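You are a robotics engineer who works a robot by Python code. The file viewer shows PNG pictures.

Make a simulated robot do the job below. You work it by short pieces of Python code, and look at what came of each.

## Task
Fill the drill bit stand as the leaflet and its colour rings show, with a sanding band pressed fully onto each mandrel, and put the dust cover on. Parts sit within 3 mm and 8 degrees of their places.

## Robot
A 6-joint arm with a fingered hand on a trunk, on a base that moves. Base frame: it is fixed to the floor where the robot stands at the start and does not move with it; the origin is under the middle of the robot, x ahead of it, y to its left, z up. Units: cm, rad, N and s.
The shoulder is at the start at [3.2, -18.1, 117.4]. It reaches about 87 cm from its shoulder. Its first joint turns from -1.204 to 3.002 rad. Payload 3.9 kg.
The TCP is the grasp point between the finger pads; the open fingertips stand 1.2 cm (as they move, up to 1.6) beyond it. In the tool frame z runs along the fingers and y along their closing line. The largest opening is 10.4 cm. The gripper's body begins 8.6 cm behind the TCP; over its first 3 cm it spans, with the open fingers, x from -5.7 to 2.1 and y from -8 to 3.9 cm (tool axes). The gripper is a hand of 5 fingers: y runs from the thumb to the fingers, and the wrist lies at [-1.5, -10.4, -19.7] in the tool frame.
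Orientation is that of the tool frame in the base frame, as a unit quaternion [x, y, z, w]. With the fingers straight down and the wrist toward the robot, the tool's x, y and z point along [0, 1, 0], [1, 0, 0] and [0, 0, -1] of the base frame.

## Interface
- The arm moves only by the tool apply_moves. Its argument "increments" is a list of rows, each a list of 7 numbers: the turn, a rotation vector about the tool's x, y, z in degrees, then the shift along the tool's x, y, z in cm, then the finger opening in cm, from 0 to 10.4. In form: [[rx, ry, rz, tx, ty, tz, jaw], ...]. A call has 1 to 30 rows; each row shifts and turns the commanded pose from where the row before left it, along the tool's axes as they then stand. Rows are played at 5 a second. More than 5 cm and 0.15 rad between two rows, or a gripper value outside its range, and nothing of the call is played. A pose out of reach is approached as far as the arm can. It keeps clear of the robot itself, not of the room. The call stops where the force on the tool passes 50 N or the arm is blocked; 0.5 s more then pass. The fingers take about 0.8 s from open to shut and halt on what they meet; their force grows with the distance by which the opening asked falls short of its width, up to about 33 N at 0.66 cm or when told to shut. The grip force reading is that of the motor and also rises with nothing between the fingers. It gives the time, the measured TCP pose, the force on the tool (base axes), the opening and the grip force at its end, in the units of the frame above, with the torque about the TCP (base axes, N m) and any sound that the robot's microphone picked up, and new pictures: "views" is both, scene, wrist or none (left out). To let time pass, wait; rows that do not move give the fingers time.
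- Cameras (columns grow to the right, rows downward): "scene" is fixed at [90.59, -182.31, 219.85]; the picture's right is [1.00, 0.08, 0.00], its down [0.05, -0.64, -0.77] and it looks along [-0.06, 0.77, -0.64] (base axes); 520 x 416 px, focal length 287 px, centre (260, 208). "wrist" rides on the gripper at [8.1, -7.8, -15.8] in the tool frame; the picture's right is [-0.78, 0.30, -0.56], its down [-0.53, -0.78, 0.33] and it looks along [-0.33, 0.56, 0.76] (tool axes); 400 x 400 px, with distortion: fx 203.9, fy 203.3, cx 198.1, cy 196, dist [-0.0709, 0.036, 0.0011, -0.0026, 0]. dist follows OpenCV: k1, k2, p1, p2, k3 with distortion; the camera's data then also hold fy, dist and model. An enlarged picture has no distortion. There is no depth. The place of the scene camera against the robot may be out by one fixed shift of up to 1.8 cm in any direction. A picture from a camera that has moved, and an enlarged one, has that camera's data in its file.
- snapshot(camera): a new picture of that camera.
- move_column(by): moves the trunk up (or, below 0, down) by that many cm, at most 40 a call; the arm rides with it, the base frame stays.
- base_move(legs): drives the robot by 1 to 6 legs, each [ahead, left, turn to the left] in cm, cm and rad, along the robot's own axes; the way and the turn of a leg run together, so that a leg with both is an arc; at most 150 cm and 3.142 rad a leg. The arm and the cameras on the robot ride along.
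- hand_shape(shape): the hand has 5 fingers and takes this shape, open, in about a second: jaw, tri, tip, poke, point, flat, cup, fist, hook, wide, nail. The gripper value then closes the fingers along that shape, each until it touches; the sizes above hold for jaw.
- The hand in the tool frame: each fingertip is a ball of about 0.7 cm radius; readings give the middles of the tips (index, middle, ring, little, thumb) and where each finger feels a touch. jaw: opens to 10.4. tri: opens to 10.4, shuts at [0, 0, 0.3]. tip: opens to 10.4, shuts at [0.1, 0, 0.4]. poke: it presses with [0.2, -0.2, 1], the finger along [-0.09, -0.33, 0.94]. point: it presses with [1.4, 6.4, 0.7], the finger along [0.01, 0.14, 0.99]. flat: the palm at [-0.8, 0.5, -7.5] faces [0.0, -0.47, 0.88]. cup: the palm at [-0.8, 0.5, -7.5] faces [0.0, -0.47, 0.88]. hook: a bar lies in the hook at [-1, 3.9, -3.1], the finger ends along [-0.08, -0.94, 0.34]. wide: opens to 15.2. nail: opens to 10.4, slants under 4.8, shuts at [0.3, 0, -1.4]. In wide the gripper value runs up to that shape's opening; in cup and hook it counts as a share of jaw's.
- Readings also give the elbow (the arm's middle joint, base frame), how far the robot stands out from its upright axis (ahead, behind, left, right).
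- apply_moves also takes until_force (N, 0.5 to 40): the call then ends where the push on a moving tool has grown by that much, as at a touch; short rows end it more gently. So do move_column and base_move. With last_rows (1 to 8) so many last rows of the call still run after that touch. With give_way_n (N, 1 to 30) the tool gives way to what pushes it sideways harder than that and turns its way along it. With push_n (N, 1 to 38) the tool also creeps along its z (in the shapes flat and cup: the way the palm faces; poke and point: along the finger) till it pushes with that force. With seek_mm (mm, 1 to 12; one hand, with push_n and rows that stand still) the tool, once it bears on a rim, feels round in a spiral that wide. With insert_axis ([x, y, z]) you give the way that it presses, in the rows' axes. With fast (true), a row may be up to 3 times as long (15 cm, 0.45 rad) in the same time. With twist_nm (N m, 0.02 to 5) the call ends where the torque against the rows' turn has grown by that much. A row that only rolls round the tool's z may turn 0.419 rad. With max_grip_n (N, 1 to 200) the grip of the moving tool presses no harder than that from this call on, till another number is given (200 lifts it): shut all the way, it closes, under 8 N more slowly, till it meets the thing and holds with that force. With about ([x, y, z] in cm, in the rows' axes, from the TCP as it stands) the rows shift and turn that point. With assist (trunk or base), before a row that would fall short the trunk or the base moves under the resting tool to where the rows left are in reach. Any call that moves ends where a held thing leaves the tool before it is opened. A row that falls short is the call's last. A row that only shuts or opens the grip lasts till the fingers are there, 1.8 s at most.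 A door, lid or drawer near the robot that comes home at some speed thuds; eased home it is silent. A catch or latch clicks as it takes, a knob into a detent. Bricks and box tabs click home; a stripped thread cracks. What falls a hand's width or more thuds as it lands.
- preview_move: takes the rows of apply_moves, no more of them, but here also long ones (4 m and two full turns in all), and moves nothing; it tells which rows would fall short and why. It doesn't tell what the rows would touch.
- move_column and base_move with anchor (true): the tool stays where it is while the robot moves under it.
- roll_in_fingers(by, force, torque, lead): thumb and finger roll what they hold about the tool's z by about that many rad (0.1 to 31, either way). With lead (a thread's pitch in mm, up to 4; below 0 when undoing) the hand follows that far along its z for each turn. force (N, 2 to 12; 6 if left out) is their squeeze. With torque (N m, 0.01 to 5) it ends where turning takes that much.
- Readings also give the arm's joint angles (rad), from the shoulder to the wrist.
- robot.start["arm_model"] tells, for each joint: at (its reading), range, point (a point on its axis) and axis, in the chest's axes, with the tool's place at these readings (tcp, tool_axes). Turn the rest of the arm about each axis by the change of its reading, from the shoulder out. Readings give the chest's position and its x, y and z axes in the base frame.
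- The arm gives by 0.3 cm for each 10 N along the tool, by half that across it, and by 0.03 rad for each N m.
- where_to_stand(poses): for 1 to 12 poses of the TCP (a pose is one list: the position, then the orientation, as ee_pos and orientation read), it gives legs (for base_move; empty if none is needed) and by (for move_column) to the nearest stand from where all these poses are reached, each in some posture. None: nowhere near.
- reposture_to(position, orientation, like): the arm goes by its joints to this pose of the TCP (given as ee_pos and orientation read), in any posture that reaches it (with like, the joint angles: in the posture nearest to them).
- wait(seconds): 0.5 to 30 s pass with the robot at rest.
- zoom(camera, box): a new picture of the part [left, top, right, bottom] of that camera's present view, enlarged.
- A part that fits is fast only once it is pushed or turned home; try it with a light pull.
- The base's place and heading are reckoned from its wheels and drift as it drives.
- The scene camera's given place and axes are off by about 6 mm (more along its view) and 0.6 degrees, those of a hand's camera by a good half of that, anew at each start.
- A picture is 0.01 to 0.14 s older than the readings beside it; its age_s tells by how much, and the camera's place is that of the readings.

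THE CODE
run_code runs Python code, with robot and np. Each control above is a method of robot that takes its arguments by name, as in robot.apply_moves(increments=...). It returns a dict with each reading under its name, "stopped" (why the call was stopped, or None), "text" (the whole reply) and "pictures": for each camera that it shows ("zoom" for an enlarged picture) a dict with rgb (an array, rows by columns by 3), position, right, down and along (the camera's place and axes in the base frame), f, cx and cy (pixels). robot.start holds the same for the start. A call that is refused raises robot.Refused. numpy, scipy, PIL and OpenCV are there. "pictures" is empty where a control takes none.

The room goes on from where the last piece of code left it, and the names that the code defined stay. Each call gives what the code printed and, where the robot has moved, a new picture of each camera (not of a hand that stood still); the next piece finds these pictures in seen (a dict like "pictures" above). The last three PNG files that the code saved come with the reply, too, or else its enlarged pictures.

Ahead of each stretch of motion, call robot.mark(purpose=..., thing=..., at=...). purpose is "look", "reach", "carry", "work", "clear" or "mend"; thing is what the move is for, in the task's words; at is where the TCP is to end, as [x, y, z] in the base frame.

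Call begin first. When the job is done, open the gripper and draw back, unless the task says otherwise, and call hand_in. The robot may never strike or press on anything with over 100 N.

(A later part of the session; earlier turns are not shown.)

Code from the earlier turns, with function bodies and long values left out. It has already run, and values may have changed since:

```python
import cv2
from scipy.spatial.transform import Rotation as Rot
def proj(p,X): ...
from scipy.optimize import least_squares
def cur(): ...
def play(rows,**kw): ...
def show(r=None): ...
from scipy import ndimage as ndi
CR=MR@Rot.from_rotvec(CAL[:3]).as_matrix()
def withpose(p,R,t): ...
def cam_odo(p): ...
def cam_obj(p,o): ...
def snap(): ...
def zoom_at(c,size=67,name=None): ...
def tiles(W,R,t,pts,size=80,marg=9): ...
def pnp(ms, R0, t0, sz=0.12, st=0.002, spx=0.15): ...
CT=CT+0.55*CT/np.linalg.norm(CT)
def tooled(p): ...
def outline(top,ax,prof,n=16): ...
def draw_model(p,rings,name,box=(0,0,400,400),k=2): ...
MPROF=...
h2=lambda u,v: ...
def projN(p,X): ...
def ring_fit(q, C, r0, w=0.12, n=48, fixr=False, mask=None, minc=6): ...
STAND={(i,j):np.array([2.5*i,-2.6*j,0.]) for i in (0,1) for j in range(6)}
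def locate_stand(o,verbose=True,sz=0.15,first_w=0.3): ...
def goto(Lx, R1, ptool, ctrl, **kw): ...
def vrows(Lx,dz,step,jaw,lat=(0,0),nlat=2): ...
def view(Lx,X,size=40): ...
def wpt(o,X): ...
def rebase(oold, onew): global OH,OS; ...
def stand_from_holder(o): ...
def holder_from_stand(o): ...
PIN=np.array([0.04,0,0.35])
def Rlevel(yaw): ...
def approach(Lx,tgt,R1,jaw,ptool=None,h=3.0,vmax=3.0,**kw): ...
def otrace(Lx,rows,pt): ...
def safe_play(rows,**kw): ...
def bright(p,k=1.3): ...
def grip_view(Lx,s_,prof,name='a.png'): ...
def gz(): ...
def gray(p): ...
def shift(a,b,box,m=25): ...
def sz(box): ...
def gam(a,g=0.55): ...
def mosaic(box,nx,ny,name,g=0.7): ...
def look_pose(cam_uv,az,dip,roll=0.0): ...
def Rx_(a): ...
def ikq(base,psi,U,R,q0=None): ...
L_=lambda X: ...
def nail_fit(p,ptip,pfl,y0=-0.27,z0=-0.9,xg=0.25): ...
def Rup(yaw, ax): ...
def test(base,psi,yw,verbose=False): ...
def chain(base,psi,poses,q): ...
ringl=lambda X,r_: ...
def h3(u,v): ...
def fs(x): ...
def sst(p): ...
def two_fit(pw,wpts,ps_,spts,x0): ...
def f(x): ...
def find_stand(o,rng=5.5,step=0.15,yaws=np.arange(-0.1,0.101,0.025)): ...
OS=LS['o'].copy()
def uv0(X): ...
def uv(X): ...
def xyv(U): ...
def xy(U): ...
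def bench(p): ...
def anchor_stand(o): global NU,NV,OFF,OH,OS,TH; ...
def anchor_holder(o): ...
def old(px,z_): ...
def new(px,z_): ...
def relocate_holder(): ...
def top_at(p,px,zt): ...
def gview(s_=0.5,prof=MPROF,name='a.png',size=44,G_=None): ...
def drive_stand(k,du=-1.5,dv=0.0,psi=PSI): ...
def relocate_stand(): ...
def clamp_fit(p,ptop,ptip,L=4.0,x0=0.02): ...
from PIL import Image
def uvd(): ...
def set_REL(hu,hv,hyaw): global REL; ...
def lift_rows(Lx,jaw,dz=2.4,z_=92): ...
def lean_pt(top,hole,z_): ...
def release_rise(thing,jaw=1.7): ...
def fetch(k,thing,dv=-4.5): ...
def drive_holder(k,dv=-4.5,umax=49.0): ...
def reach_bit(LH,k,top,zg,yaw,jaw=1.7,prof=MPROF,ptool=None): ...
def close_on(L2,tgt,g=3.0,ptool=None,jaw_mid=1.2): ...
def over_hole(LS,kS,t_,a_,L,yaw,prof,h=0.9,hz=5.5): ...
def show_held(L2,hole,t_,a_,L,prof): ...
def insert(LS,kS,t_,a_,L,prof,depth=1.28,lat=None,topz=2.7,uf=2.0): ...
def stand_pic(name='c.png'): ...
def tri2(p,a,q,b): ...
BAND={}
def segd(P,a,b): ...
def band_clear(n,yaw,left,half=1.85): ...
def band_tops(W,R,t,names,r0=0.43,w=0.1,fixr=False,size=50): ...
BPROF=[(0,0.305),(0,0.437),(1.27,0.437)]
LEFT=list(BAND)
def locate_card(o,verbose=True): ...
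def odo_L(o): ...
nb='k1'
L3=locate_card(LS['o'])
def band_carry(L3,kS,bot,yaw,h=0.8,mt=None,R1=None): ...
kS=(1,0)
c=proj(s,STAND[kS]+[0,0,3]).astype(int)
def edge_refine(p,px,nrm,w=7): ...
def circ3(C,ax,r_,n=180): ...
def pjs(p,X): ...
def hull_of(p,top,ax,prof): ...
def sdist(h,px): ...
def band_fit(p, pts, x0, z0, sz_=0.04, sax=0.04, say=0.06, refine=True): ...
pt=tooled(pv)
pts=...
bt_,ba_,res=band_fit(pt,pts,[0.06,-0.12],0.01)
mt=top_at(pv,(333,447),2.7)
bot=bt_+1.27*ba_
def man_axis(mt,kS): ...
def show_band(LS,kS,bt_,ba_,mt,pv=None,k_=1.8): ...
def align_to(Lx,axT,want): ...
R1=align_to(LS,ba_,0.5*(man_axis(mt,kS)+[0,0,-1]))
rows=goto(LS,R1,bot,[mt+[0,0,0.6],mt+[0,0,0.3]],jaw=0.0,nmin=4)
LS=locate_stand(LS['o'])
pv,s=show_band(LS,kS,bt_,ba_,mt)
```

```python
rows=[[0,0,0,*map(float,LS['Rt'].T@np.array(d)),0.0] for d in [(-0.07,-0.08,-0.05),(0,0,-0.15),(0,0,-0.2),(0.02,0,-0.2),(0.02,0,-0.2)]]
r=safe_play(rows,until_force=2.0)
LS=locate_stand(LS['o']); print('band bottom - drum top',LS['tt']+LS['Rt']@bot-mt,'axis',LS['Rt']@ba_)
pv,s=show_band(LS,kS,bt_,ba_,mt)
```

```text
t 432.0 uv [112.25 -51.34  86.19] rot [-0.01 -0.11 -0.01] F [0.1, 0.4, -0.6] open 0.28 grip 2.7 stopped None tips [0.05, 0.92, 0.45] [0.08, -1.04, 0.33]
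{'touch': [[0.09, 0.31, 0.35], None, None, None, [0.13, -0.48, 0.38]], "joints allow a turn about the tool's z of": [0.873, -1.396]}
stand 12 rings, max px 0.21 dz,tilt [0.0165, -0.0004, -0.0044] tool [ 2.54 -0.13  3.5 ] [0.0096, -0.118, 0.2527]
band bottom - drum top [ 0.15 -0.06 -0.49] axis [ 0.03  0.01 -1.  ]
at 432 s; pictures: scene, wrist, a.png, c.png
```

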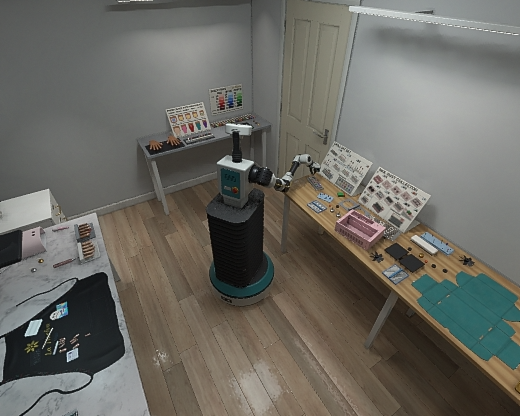

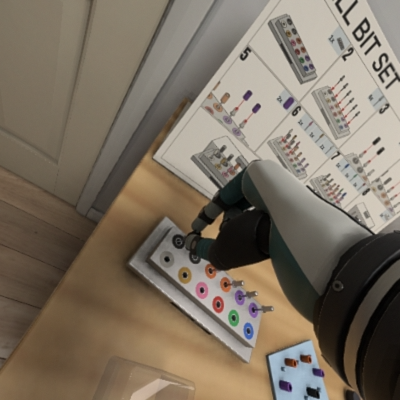

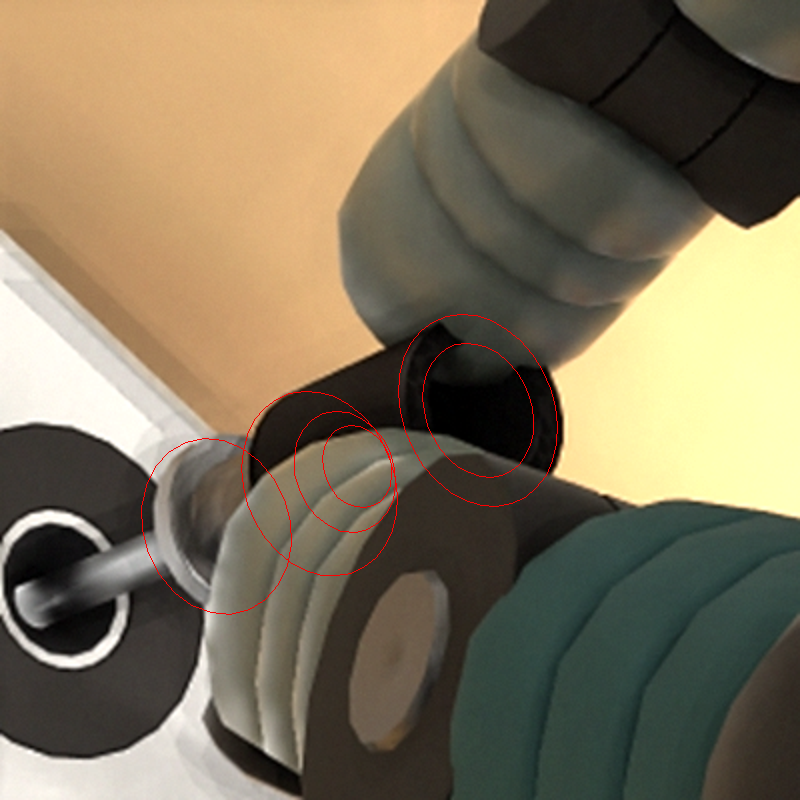

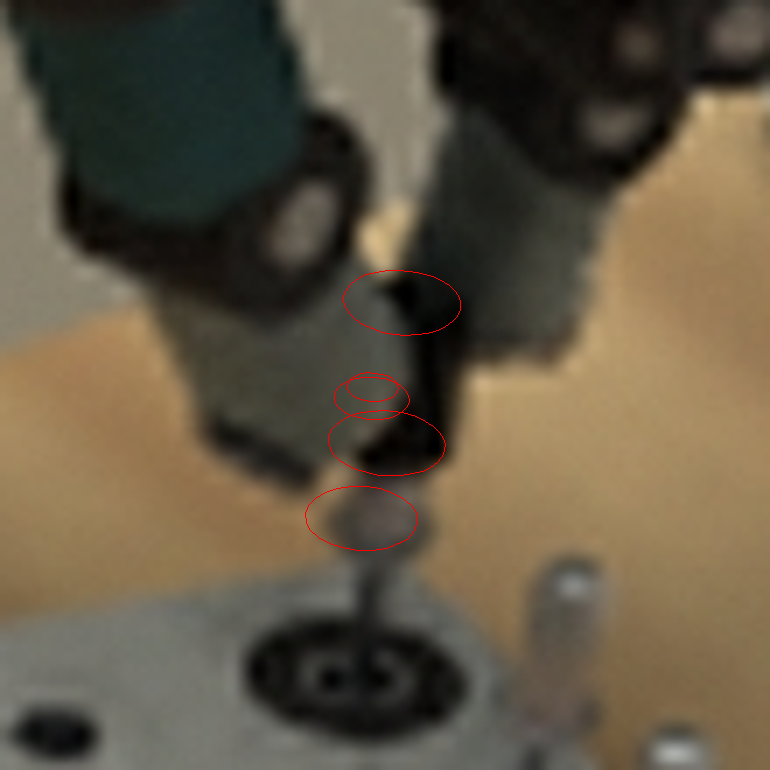

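```python
robot.mark(purpose='work',thing='first black sanding band',at=[float(x) for x in wpt(OS,STAND[kS]+[0,0,2.7])])
r=safe_play(vrows(LS,-1.0,0.2,0.0),until_force=3.0)
LS=locate_stand(LS['o']); print('band bottom (if no slip)',LS['tt']+LS['Rt']@bot-STAND[kS],'axis',LS['Rt']@ba_)
pv,s=show_band(LS,kS,bt_,ba_,STAND[kS]+[0,0,2.7])
```

```text
t 433.7 uv [112.13 -51.37  85.35] rot [-0.01 -0.11 -0.01] F [1.2, 0.2, 1.9] open 0.32 grip 2.9 stopped stopped in row 5: the force on the tool changed by as much as was asked; the commanded pose now lies on the row's line, as far along as the tool got tips [0.05, 0.92, 0.45] [0.08, -1.04, 0.33]
{'touch': [[0.13, 0.28, 0.41], None, None, None, [0.21, -0.48, 0.31]], "joints allow a turn about the tool's z of": [0.873, -1.396], 'heard': 'snap', 'stopped in row 5': "the force on the tool changed by as much as was asked; the commanded pose now lies on the row's line, as far along as the tool got"}
stand 11 rings, max px 0.19 dz,tilt [0.0285, -0.0004, -0.0031] tool [ 2.43 -0.15  2.72] [0.0096, -0.1183, 0.2526]
band bottom (if no slip) [-0.16 -0.12  1.43] axis [ 0.03  0.01 -1.  ]
at 434 s; pictures: scene, wrist, a.png, c.png
```

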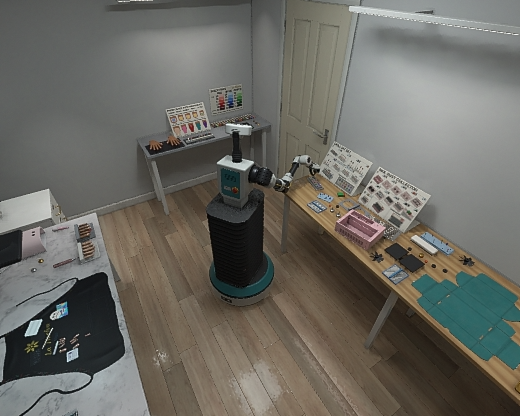

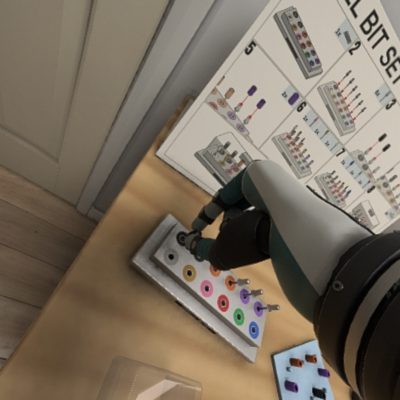

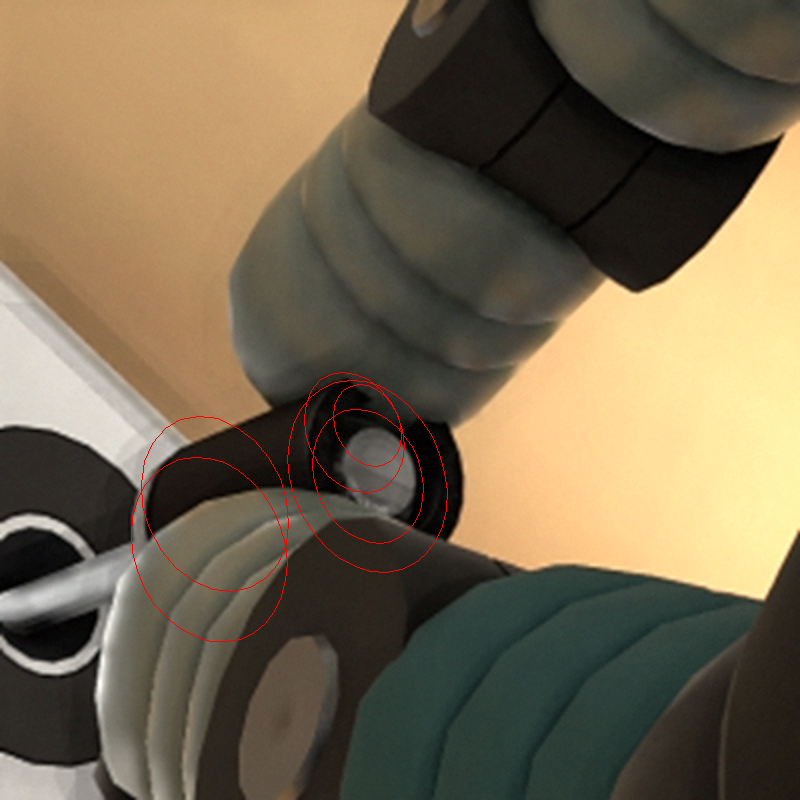

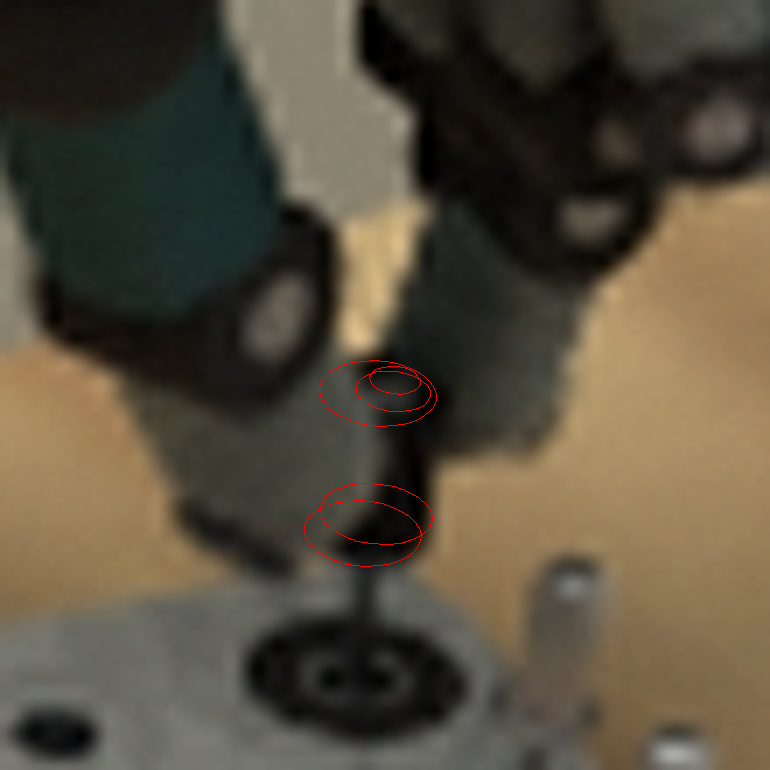

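```python
P0=tooled(zoom_at((197,230),30))
r=safe_play(vrows(LS,0.5,0.25,0.0),until_force=2.0)
LS=locate_stand(LS['o']); print('band bottom (if no slip)',LS['tt']+LS['Rt']@bot-STAND[kS])
P1=tooled(zoom_at((197,230),30))
Image.fromarray(np.hstack([bright(P0,1.8)['rgb'],bright(P1,1.8)['rgb']])).resize((1400,700),Image.BICUBIC).save('a.png')
```

```text
t 434.6 uv [112.14 -51.28  85.87] rot [-0.01 -0.11 -0.01] F [-0.4, 0.8, 0.7] open 0.31 grip 2.3 stopped None tips [0.05, 0.92, 0.45] [-0.03, -1.06, 0.29]
{'touch': [[0.11, 0.28, 0.36], None, None, None, [0.08, -0.48, 0.39]], "joints allow a turn about the tool's z of": [1.047, -1.396]}
stand 11 rings, max px 0.21 dz,tilt [0.0488, 0.0003, -0.0029] tool [ 2.43 -0.11  3.19] [0.0094, -0.1174, 0.2525]
band bottom (if no slip) [-0.17 -0.08  1.9 ]
at 435 s; pictures: scene, wrist, a.png
```

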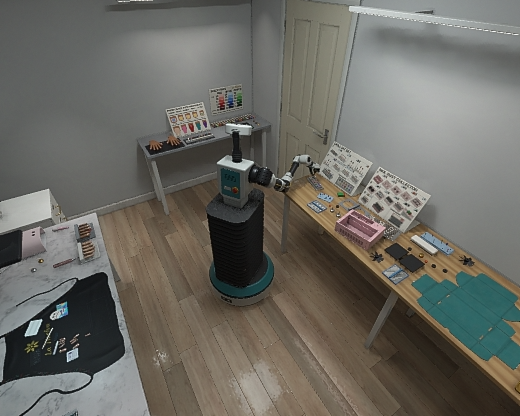

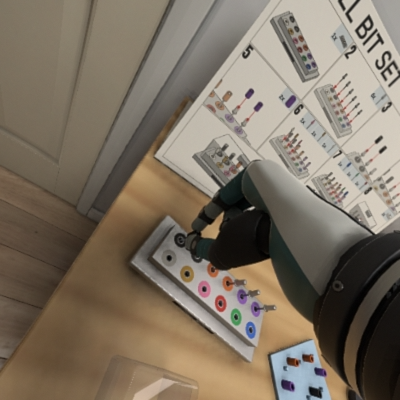

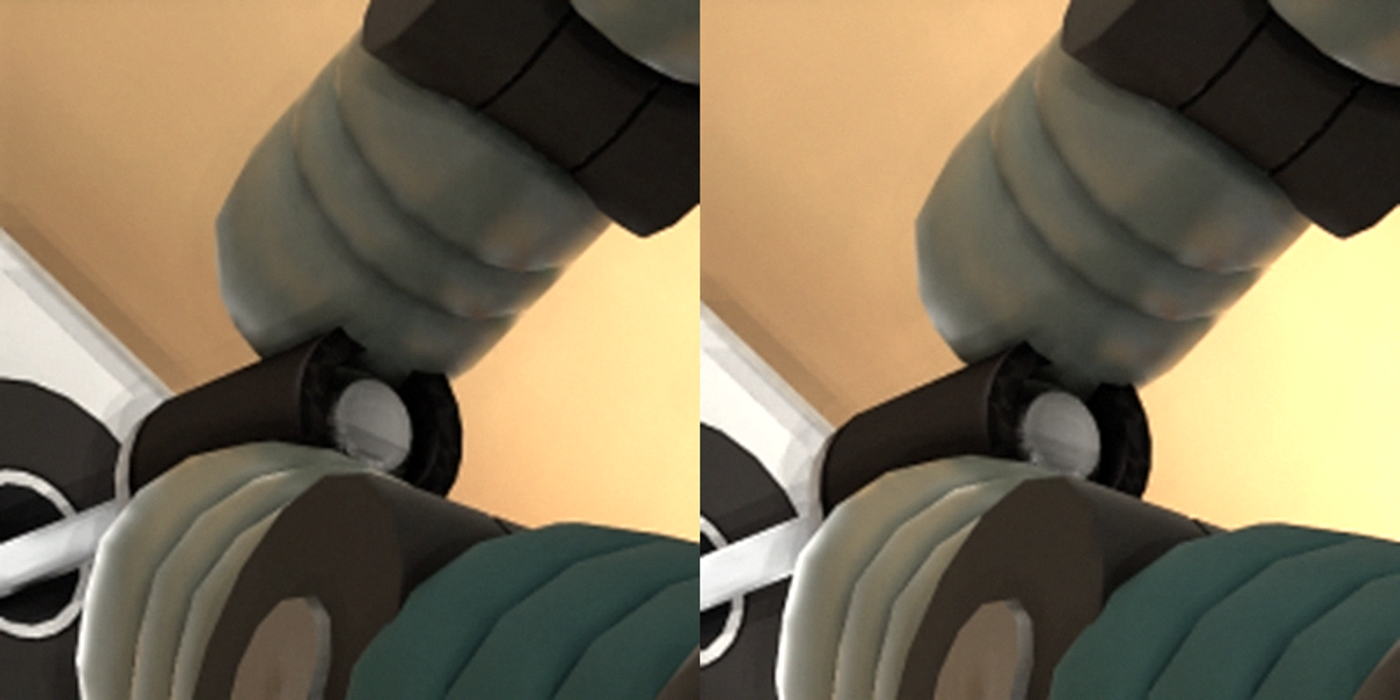

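```python
r=safe_play(vrows(LS,-0.45,0.25,0.0,lat=(0.1,0.05)),until_force=2.0)
LS=locate_stand(LS['o'])
def next_band(LS,nb,yaw,prev,thing,hover=0.0):
    p,R=cur(); robot.mark(purpose='clear',thing=prev,at=[float(x) for x in p+[0,0,3]])
    play([[0,0,0,0,0,0,1.7]])
    tgt=BAND[nb]-[0,0,0.33-hover]; p0=LS['tt']+LS['Rt']@PIN
    rows=goto(LS,Rlevel(yaw),PIN,[p0+[0,0,4.5],p0+[0,-1,6],np.r_[tgt[:2],7.5]+[0,1,0],tgt+[0,0,6],tgt+[0,0,3.5],tgt],jaw=1.7,vmax=3.6,rot_span=(0.1,0.8))
    last=np.array(rows[-1]); rows=rows[:-1]+[list(map(float,np.r_[last[:6]*w,last[6]])) for w in (0.65,0.35)]
    print(np.round(otrace(LS,rows,PIN),1).tolist())
    robot.mark(purpose='reach',thing=thing,at=[float(x) for x in wpt(OS,tgt+[0,0,0.35])])
    safe_play(rows)
    L2=locate_card(LS['o']); print('off',L2['Rt'].T@(BAND[nb]-[0,0,0.33]-L2['tt'])-PIN)
    pv=view(L2,BAND[nb]-[0,0,0.5],44); draw_model(bright(pv,1.5),outline(BAND[nb],np.array([0,0,-1.]),BPROF,n=32),'a.png')
    return L2
nb='k2'
L2=next_band(LS,nb,0.08,'first black sanding band','second black sanding band'); stand_pic()
```

```text
t 435.5 uv [112.38 -51.32  85.4 ] rot [-0.01 -0.11 -0.01] F [-0.1, 0.4, 0.5] open 0.24 grip 2.9 stopped None tips [0.05, 0.92, 0.45] [-0.03, -1.06, 0.29]
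{'touch': [[0.13, 0.25, 0.37], None, None, None, [0.03, -0.55, 0.4]], "joints allow a turn about the tool's z of": [0.873, -1.396]}
stand 11 rings, max px 0.21 dz,tilt [0.074, -0.0013, -0.004] tool [ 2.52 -0.06  2.8 ] [0.009, -0.1179, 0.2526]
[[2.6, -0.1, 3.7], [2.5, -1.2, 5.4], [2.3, -3.5, 6.3], [2.0, -6.4, 6.8], [1.7, -9.6, 6.9], [1.4, -13.0, 6.9], [1.1, -16.5, 6.6], [0.7, -19.9, 6.1], [0.5, -23.0, 5.4], [0.2, -25.7, 4.2], [0.1, -27.3, 2.3], [0.0, -27.6, 0.3], [0.0, -27.6, -0.5], [0.0, -27.6, -1.0]]
t 440.0 uv [102.8  -77.34  82.27] rot [-0.    0.   -0.18] F [0.3, 0.5, -0.9] open 1.52 grip 0.1 stopped None tips [-0.01, 1.59, 0.4] [0.0, -1.68, 0.31]
{"joints allow a turn about the tool's z of": [1.396, -2.094]}
Traceback (most recent call last):
  File "code263", line 12, in next_band
    L2=locate_card(LS['o']); print('off',L2['Rt'].T@(BAND[nb]-[0,0,0.33]-L2['tt'])-PIN)
  File "code255", line 14, in locate_card
    R,t,e,x=pnp(ms,R0,t0,sz=0.1)
            ~~~^^^^^^^^^^^^^^^^^
  File "code31", line 30, in pnp
    s=least_squares(f,np.zeros(6)); s=least_squares(f,s.x,loss='soft_l1')
  File "code31", line 29, in f
    R,t=mk(x); return np.r_[np.concatenate([(pj(R,t,p,X)-c)/spx for p,X,c in ms]),x[2]/sz,x[3:5]/st,x[5]/0.1,x[:2]/5]
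                            ~~~~~~~~~~~~~~^^^^^^^^^^^^^^^^^^^^^^^^^^^^^^^^^^^^^^^
ValueError: need at least one array to concatenate
at 440 s; pictures: scene, wrist, 1103_zoom.png, 1108_zoom.png, 1109_zoom.png
```

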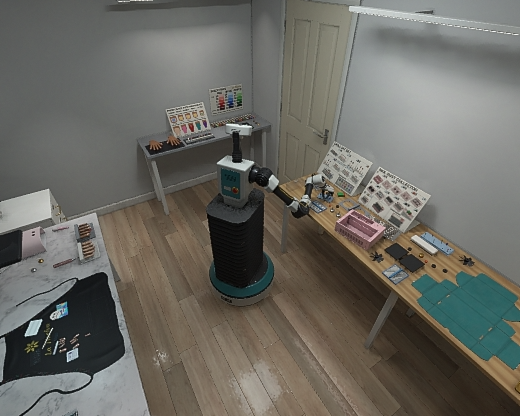

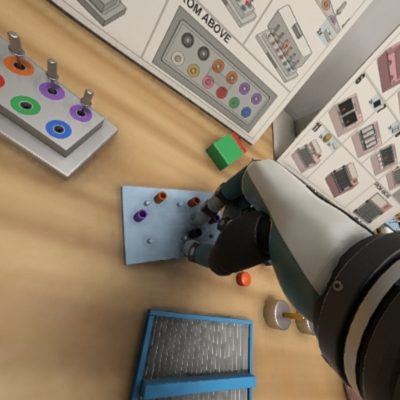

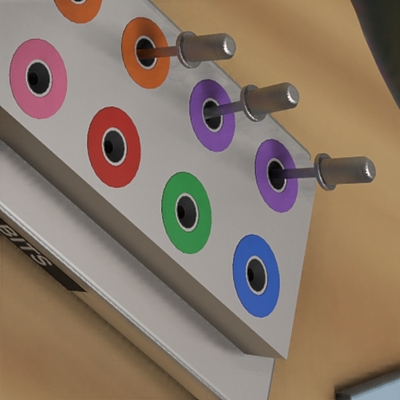

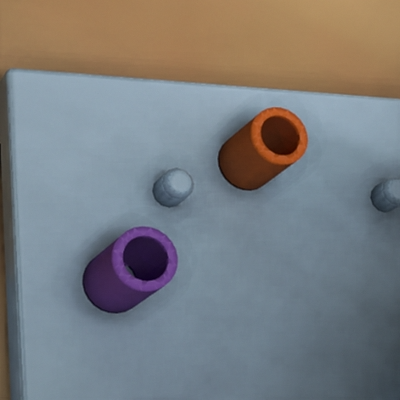

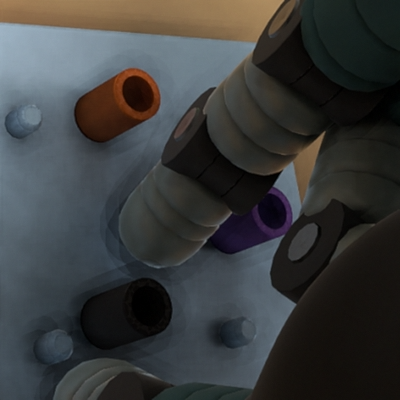

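```python
def locate_card(o,verbose=True):
    W=snap(); R0,t0=cam_obj(W,o); R,t=R0,t0
    TL=tiles(W,R,t,{n:BAND[n] for n in LEFT},size=60,marg=13)
    dd=np.array([(a_,b_,0) for a_ in np.arange(-0.6,0.61,0.025) for b_ in np.arange(-0.6,0.61,0.025)]); sc=np.zeros(len(dd))
    for p,grp in TL:
        q=withpose(p,R,t); im=np.log(cv2.GaussianBlur(p['rgb'].astype(np.float32),(0,0),1.2)+10)
        G=np.minimum(np.sqrt((cv2.Sobel(im,cv2.CV_32F,1,0)**2+cv2.Sobel(im,cv2.CV_32F,0,1)**2).sum(2)),1.0)
        for n in grp:
            X=np.vstack([circ3(BAND[n],np.array([0,0,1.]),r_,24) for r_ in (0.305,0.437)]); a_,b_=projN(q,X[None]+dd[:,None])
            sc+=G[np.clip(np.round(b_),0,399).astype(int),np.clip(np.round(a_),0,399).astype(int)].mean(1)
    t=t0-dd[sc.argmax()]
    for it,w in enumerate((0.07,0.05,0.04)):
        ms=[]
        for p,grp in TL:
            q=withpose(bright(p,1.7),R,t)
            for n in grp:
                out=ring_fit(q,BAND[n],0.305,w=w,fixr=True,minc=4)
                if out is not None and out[2]>(0.35 if it==0 else 0.55): ms.append((p,BAND[n],proj(q,out[0])))
        R,t,e,x=pnp(ms,R0,t0,sz=0.1)
    Rc,tc=cam_odo(W); Ro=Rc@R.T; yaw=np.arctan2(Ro[1,0],Ro[0,0]); to=tc-Ro@t
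    Rt=R@CR.T; tt=t-Rt@CT
    if verbose: print('card',len(ms),'bands, max px',round(e.max(),2),'shift',np.round(x,3).tolist())
    return dict(R=R,t=t,Rt=Rt,tt=tt,o=o,W=W)
OC=OS.copy()
L2=locate_card(OC); off=L2['Rt'].T@(BAND[nb]-[0,0,0.33]-L2['tt'])-PIN; print('off',off)
pv=view(L2,BAND[nb]-[0,0,0.5],44); draw_model(bright(pv,1.7),outline(BAND[nb],np.array([0,0,-1.]),BPROF,n=32),'a.png'); stand_pic()
```

```text
card 5 bands, max px 0.32 shift [0.001, 0.235, 0.087, 0.001, -0.001, -0.006]
off [-0.11  0.14  0.18]
at 440 s; pictures: a.png, c.png
```

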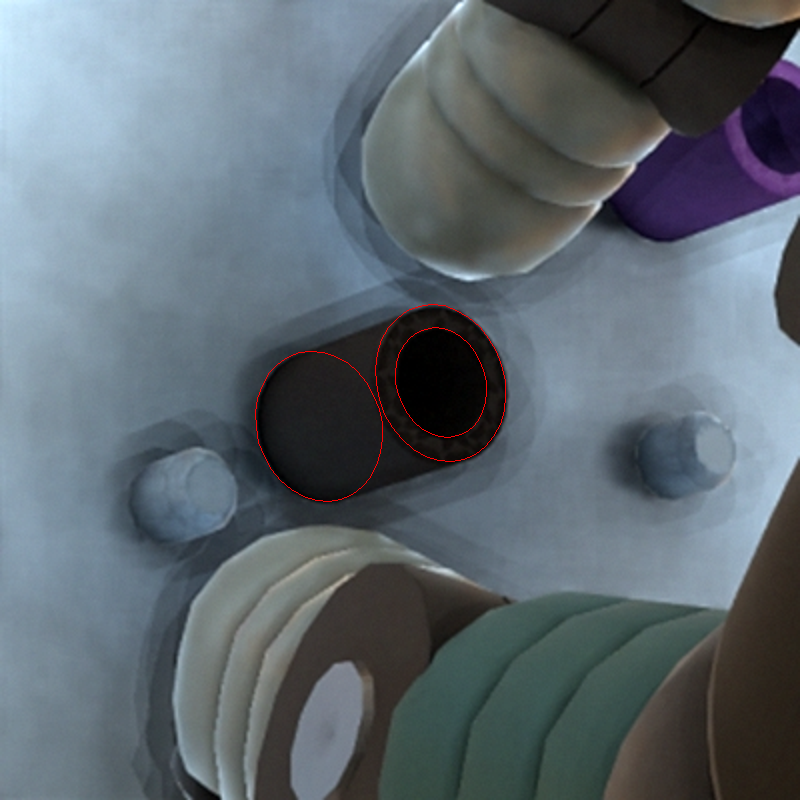

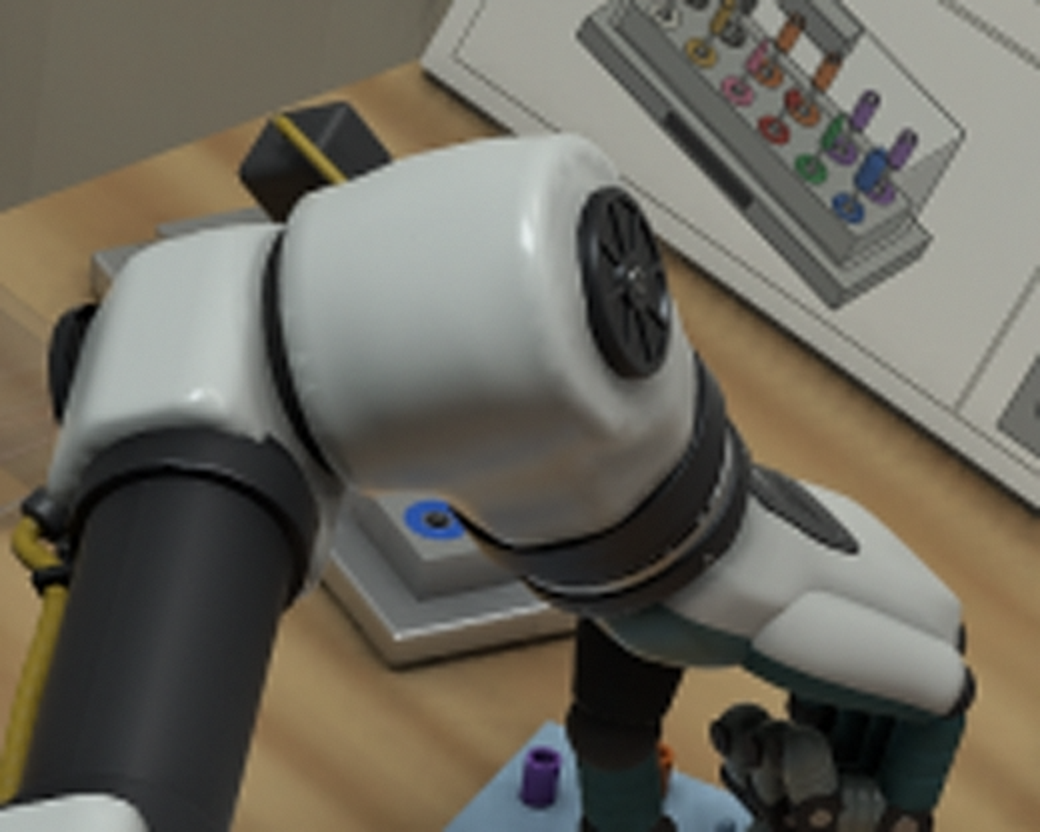

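```python
def close_band(L2,nb):
    off=L2['Rt'].T@(BAND[nb]-[0,0,0.3]-L2['tt'])-PIN+[0,0.1,0]
    r=play([[0,0,0,*map(float,off),1.15],[0,0,0,0,0,0,0.0]],max_grip_n=3.0); show(r)
    LEFT.remove(nb)
    try: L3=locate_card(OC)
    except Exception as e: L3=dict(L2); L3['tt']=L2['tt']+L2['Rt']@off; L3['t']=L2['t']+L2['Rt']@off; print('by dead reckoning')
    b0=L3['Rt'].T@(BAND[nb]-L3['tt']); print('band top was at (tool)',b0)
    pv=view(L3,BAND[nb]-[0,0,0.5],36); draw_model(bright(pv,2.0),outline(BAND[nb],np.array([0,0,-1.]),BPROF,n=32),'a.png')
    tc=r['touch']; return L3,np.array([0.5*(tc[0][0]+tc[4][0]),0.5*(tc[0][1]+tc[4][1]),b0[2]])
L3,b0=close_band(L2,nb); print(b0)
```

```text
t 441.1 uv [102.98 -77.56  82.09] rot [-0.    0.   -0.18] F [-0.1, 0.1, 1.2] open 0.8 grip 3.4 stopped None tips [0.12, 0.95, 0.38] [-0.08, -1.06, 0.23]
{'touch': [[-0.16, 0.4, 0.35], None, None, None, [-0.19, -0.53, 0.31]], "joints allow a turn about the tool's z of": [1.396, -2.094]}
card 4 bands, max px 0.21 shift [0.062, 0.209, 0.102, -0.0, -0.001, -0.007]
band top was at (tool) [-0.   -0.08  0.1 ]
[-0.17 -0.07  0.1 ]
at 441 s; pictures: scene, wrist, a.png
```

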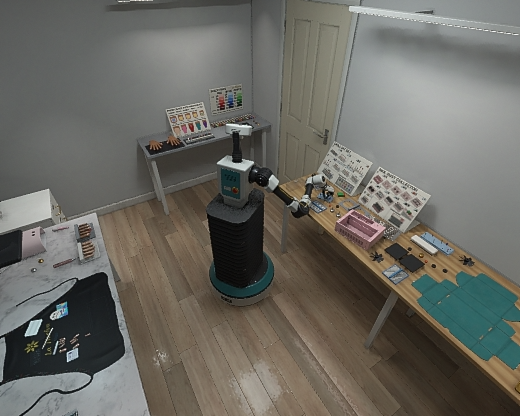

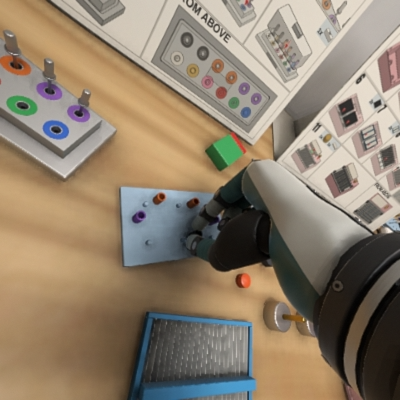

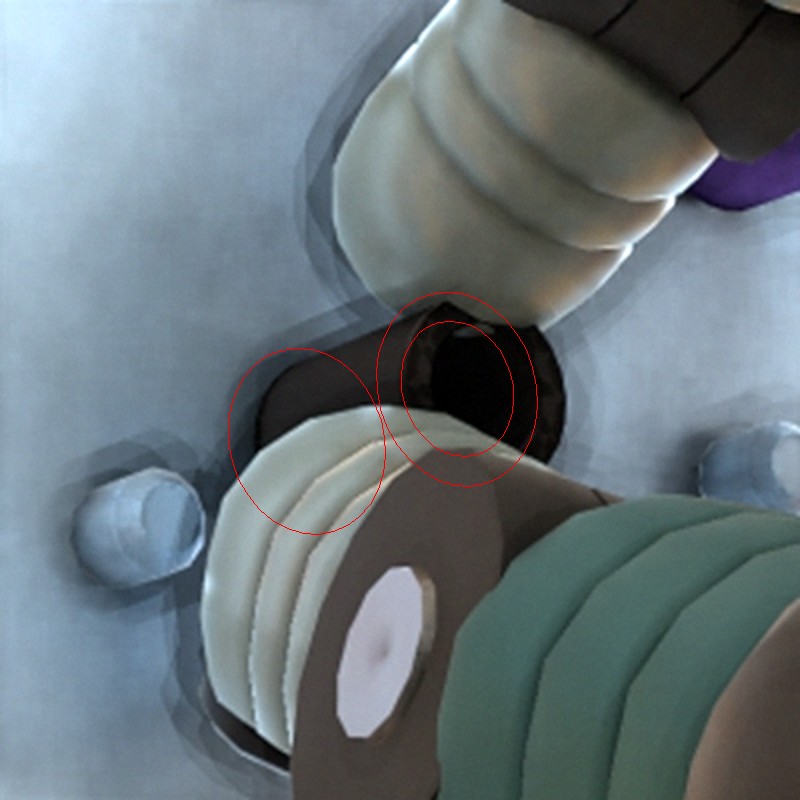

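```python
P0=tooled(zoom_at((197,230),30))
r=play([[0,0,0,0,0,0,0.0]]*5,max_grip_n=2.3); show(r)
P1=tooled(zoom_at((197,230),30))
Image.fromarray(np.hstack([bright(P0,1.8)['rgb'],bright(P1,1.8)['rgb']])).resize((1400,700),Image.BICUBIC).save('a.png')
```

```text
t 442.3 uv [102.97 -77.56  82.08] rot [-0.    0.   -0.18] F [0.1, -0.2, 0.7] open 0.32 grip 2.3 stopped None tips [0.09, 0.85, 0.39] [0.02, -1.04, 0.3]
{'mean force': [0.0, 0.19, 0.47], 'touch': [[-0.17, 0.49, 0.4], None, None, None, [-0.18, -0.33, 0.31]], "joints allow a turn about the tool's z of": [1.396, -2.094]}
at 442 s; pictures: scene, wrist, a.png
```

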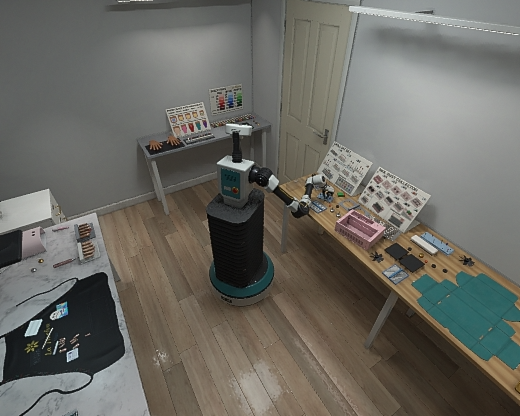

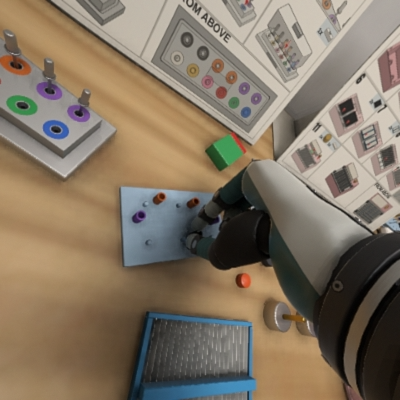

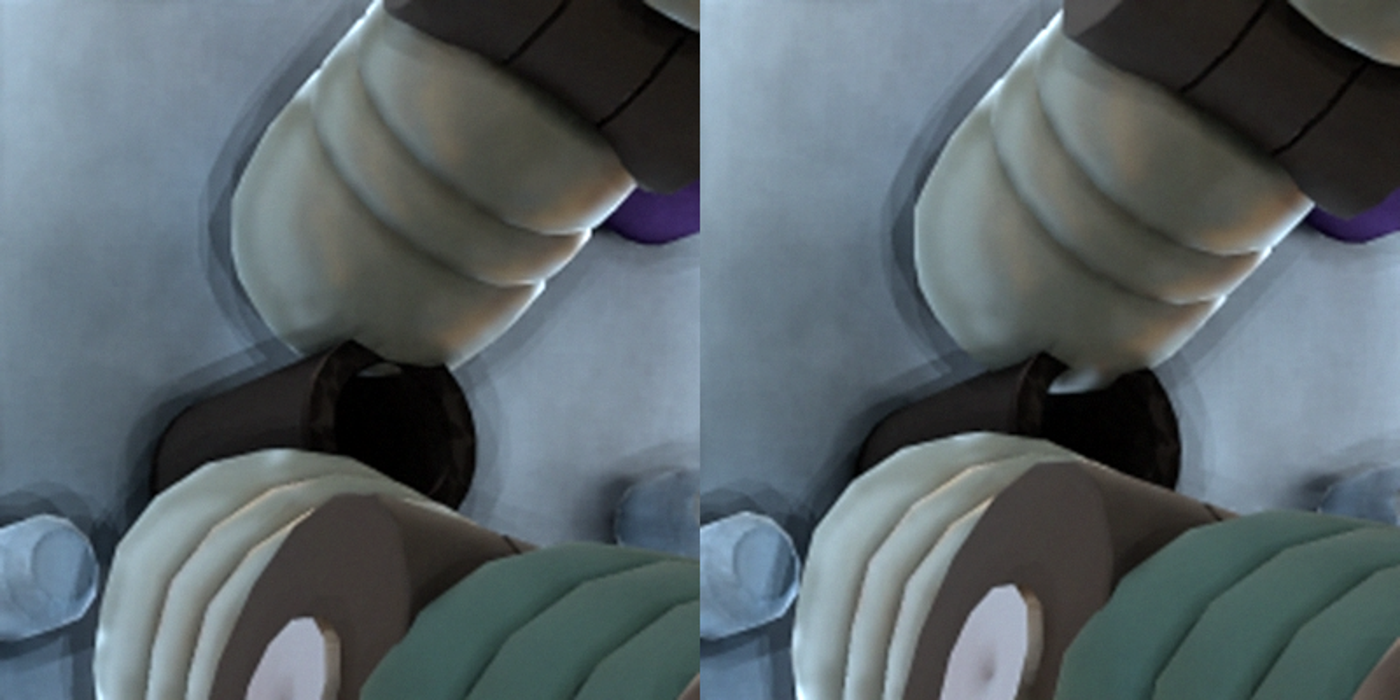

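```python
pt=P1
draw_model(bright(pt,2.2),[],'b.png')
k_=400/700
pts=[np.array([q[0]-700,q[1]])*k_-0.5 for q in [(860,470),(868,440),(890,413),(930,396),(980,375),(1020,358),(1150,380),(1170,408),(1181,445),(1180,480)]]
bt_,ba_,res=band_fit(pt,pts,[-0.2,0.0],0.1); print(bt_,ba_,np.round(res,1))
draw_model(bright(pt,2.2),outline(bt_,ba_,BPROF,n=32),'a.png')
```

```text
[-0.18 -0.02  0.12] [-0.01  0.    1.  ] [-8.7  4.5  0.4 -1.4  0.4 -3.   0.9  0.3 -0.4 -1.5  0.4 -0.3  0.6]
at 442 s; pictures: b.png, a.png
```

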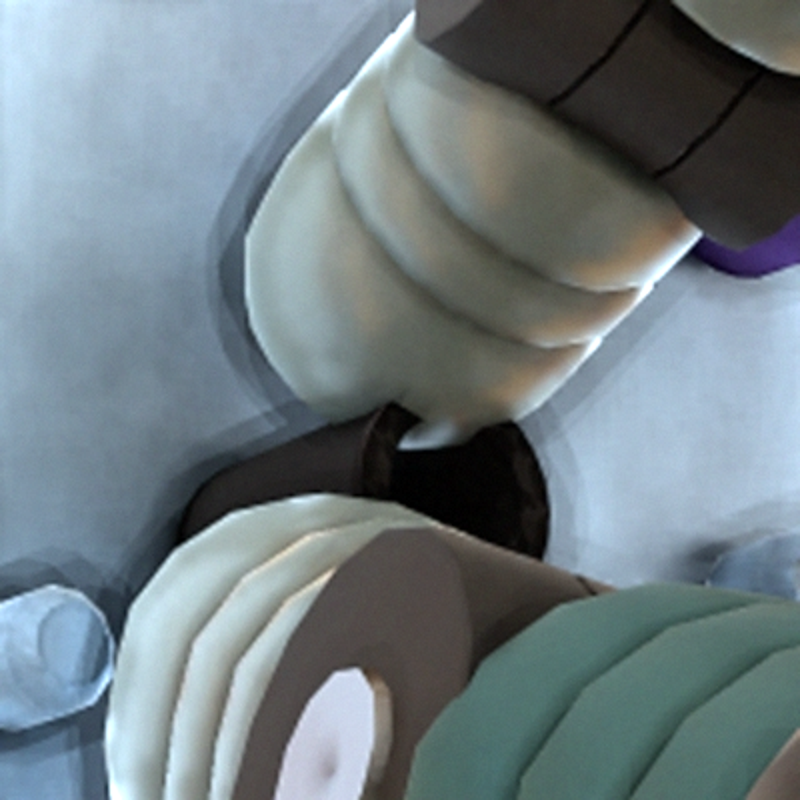

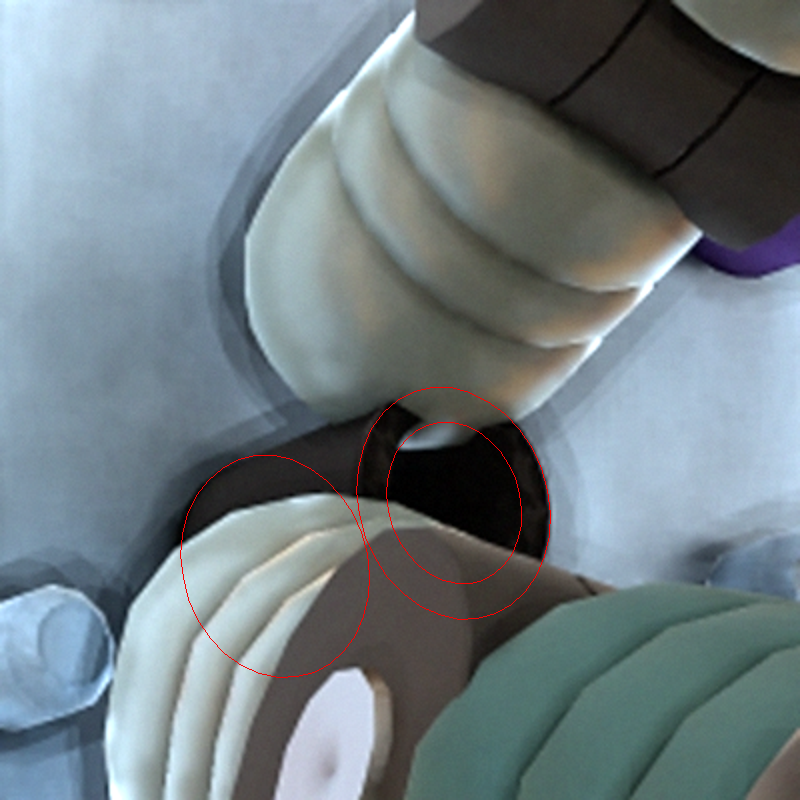

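```python
p,R=cur(); robot.mark(purpose='mend',thing='second black sanding band',at=[float(x) for x in p+R.apply([-0.21,0.05,0.05])])
r=play([[0,0,0,0,0,0,1.2],[0,0,0,-0.2,0.05,0.05,1.2],[0,0,0,0,0,0,1.2]]); show(r)
L2=locate_card(OC)
pt=tooled(zoom_at((197,230),30)); q=withpose(bright(pt,2.0),L2['R'],L2['t'])
c0=L2['tt']+L2['Rt']@np.array([0.03,-0.07,0.05]); c0[2]=-0.63
o=ring_fit(q,c0,0.305,w=0.13,fixr=True,minc=3); o=ring_fit(q,o[0],0.305,w=0.05,fixr=True,minc=3); print(o, L2['Rt'].T@(o[0]-L2['tt']))
draw_model(q,outline(o[0],np.array([0,0,-1.]),BPROF,n=32),'a.png')
```

```text
t 444.0 uv [103.12 -77.73  81.94] rot [-0.    0.   -0.18] F [0.8, -0.2, -0.8] open 1.1 grip 0.1 stopped None tips [0.15, 1.38, 0.38] [-0.05, -1.44, 0.38]
{"joints allow a turn about the tool's z of": [1.571, -2.094]}
card 4 bands, max px 0.24 shift [0.002, 0.268, 0.161, -0.002, -0.001, -0.008]
(array([  0.1 , -27.75,  -0.63]), 0.305, np.float64(0.8541666666666666)) [ 0.1  -0.06 -0.05]
at 444 s; pictures: scene, wrist, a.png
```

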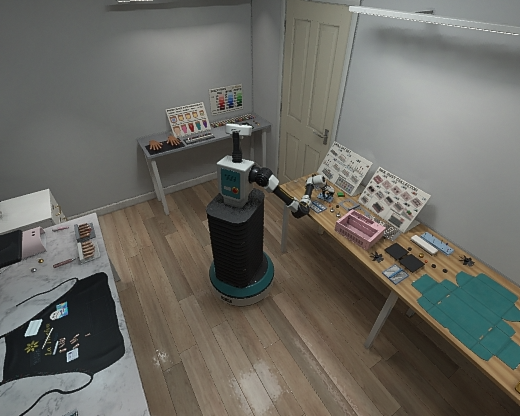

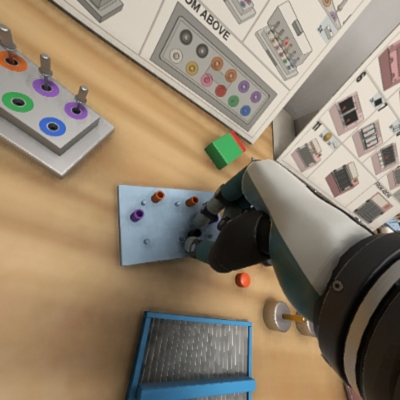

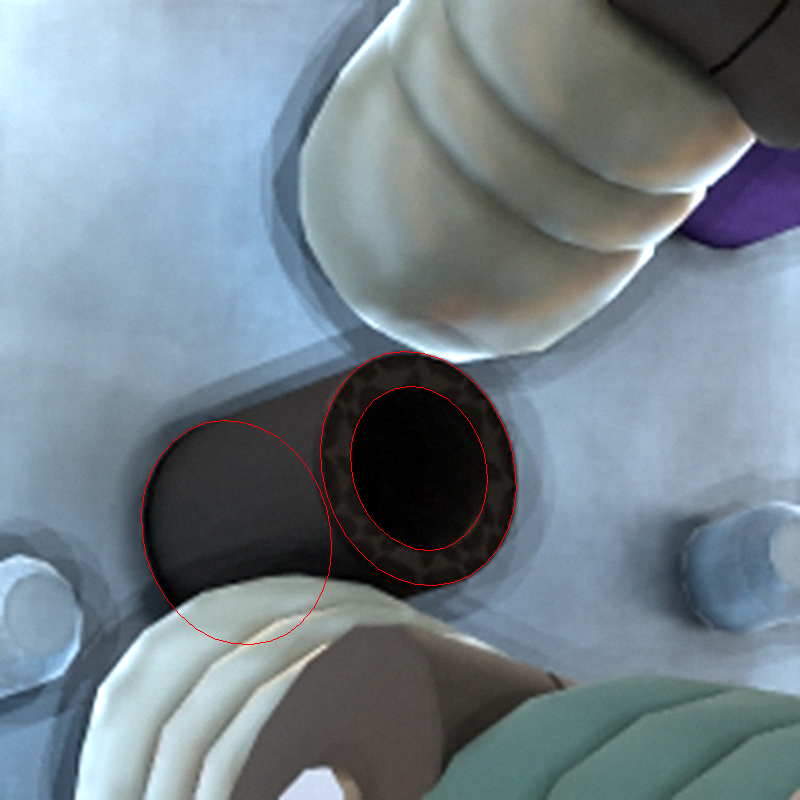

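```python
def band_view(LS,kS):
    pv=view(LS,STAND[kS]+[0,0,3.2],36); draw_model(bright(pv,1.8),[],'a.png'); return pv
r=play([[0,0,0,0,0,0,0.0],[0,0,0,0,0,0,0.0]],max_grip_n=2.7); show(r); tc=r['touch']
b0=np.array([0.5*(tc[0][0]+tc[4][0]),0.5*(tc[0][1]+tc[4][1]),-0.05]); print(b0)
kS=(1,1)
if abs(b0[0]-0.05)<0.15:
    axg=np.array([0,-0.06,1]); bot=b0+1.27*axg
    rows=band_carry(L2,kS,bot,0.25,h=0.65,R1=Rlevel(0.25)@Rot.from_rotvec([-0.06,0,0]).as_matrix())
    print('axis',Rlevel(0.25)@Rot.from_rotvec([-0.06,0,0]).as_matrix()@axg)
    robot.mark(purpose='carry',thing='second black sanding band',at=[float(x) for x in wpt(OS,STAND[kS]+[0,0,2.8])])
    r=safe_play(rows); LS=locate_stand(OS); pv=band_view(LS,kS)
```

```text
t 445.1 uv [103.13 -77.74  81.95] rot [-0.    0.   -0.18] F [-0.2, -0.2, -0.2] open 0.25 grip 2.6 stopped None tips [0.16, 0.92, 0.52] [-0.02, -1.04, 0.35]
{'mean force': [0.07, 0.07, 0.02], 'touch': [[0.07, 0.39, 0.39], None, None, None, [-0.02, -0.38, 0.29]], "joints allow a turn about the tool's z of": [1.571, -2.094]}
[ 0.03  0.01 -0.05]
[[0.1, -27.8, -0.6], [0.1, -27.2, 1.3], [0.3, -25.6, 3.1], [0.5, -23.0, 4.4], [0.8, -19.9, 5.2], [1.2, -16.6, 5.7], [1.5, -13.3, 6.0], [1.8, -10.2, 6.0], [2.1, -7.3, 5.8], [2.3, -4.8, 5.4], [2.5, -3.1, 4.5], [2.5, -2.6, 3.3]]
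axis [ 0.  0. -1.]
t 447.8 uv [111.79 -53.8   87.01] rot [-0.   -0.06 -0.  ] F [0.6, -0.4, 0.9] open 0.23 grip 2.9 stopped None tips [0.16, 0.92, 0.52] [-0.02, -1.04, 0.35]
{'touch': [[0.1, 0.4, 0.38], None, None, None, [0.03, -0.39, 0.34]], "joints allow a turn about the tool's z of": [1.047, -1.396]}
stand 12 rings, max px 0.61 dz,tilt [0.1188, -0.0009, -0.0017] tool [ 2.76 -2.62  4.48] [0.0087, -0.0589, 0.2581]
at 448 s; pictures: scene, wrist, a.png
```

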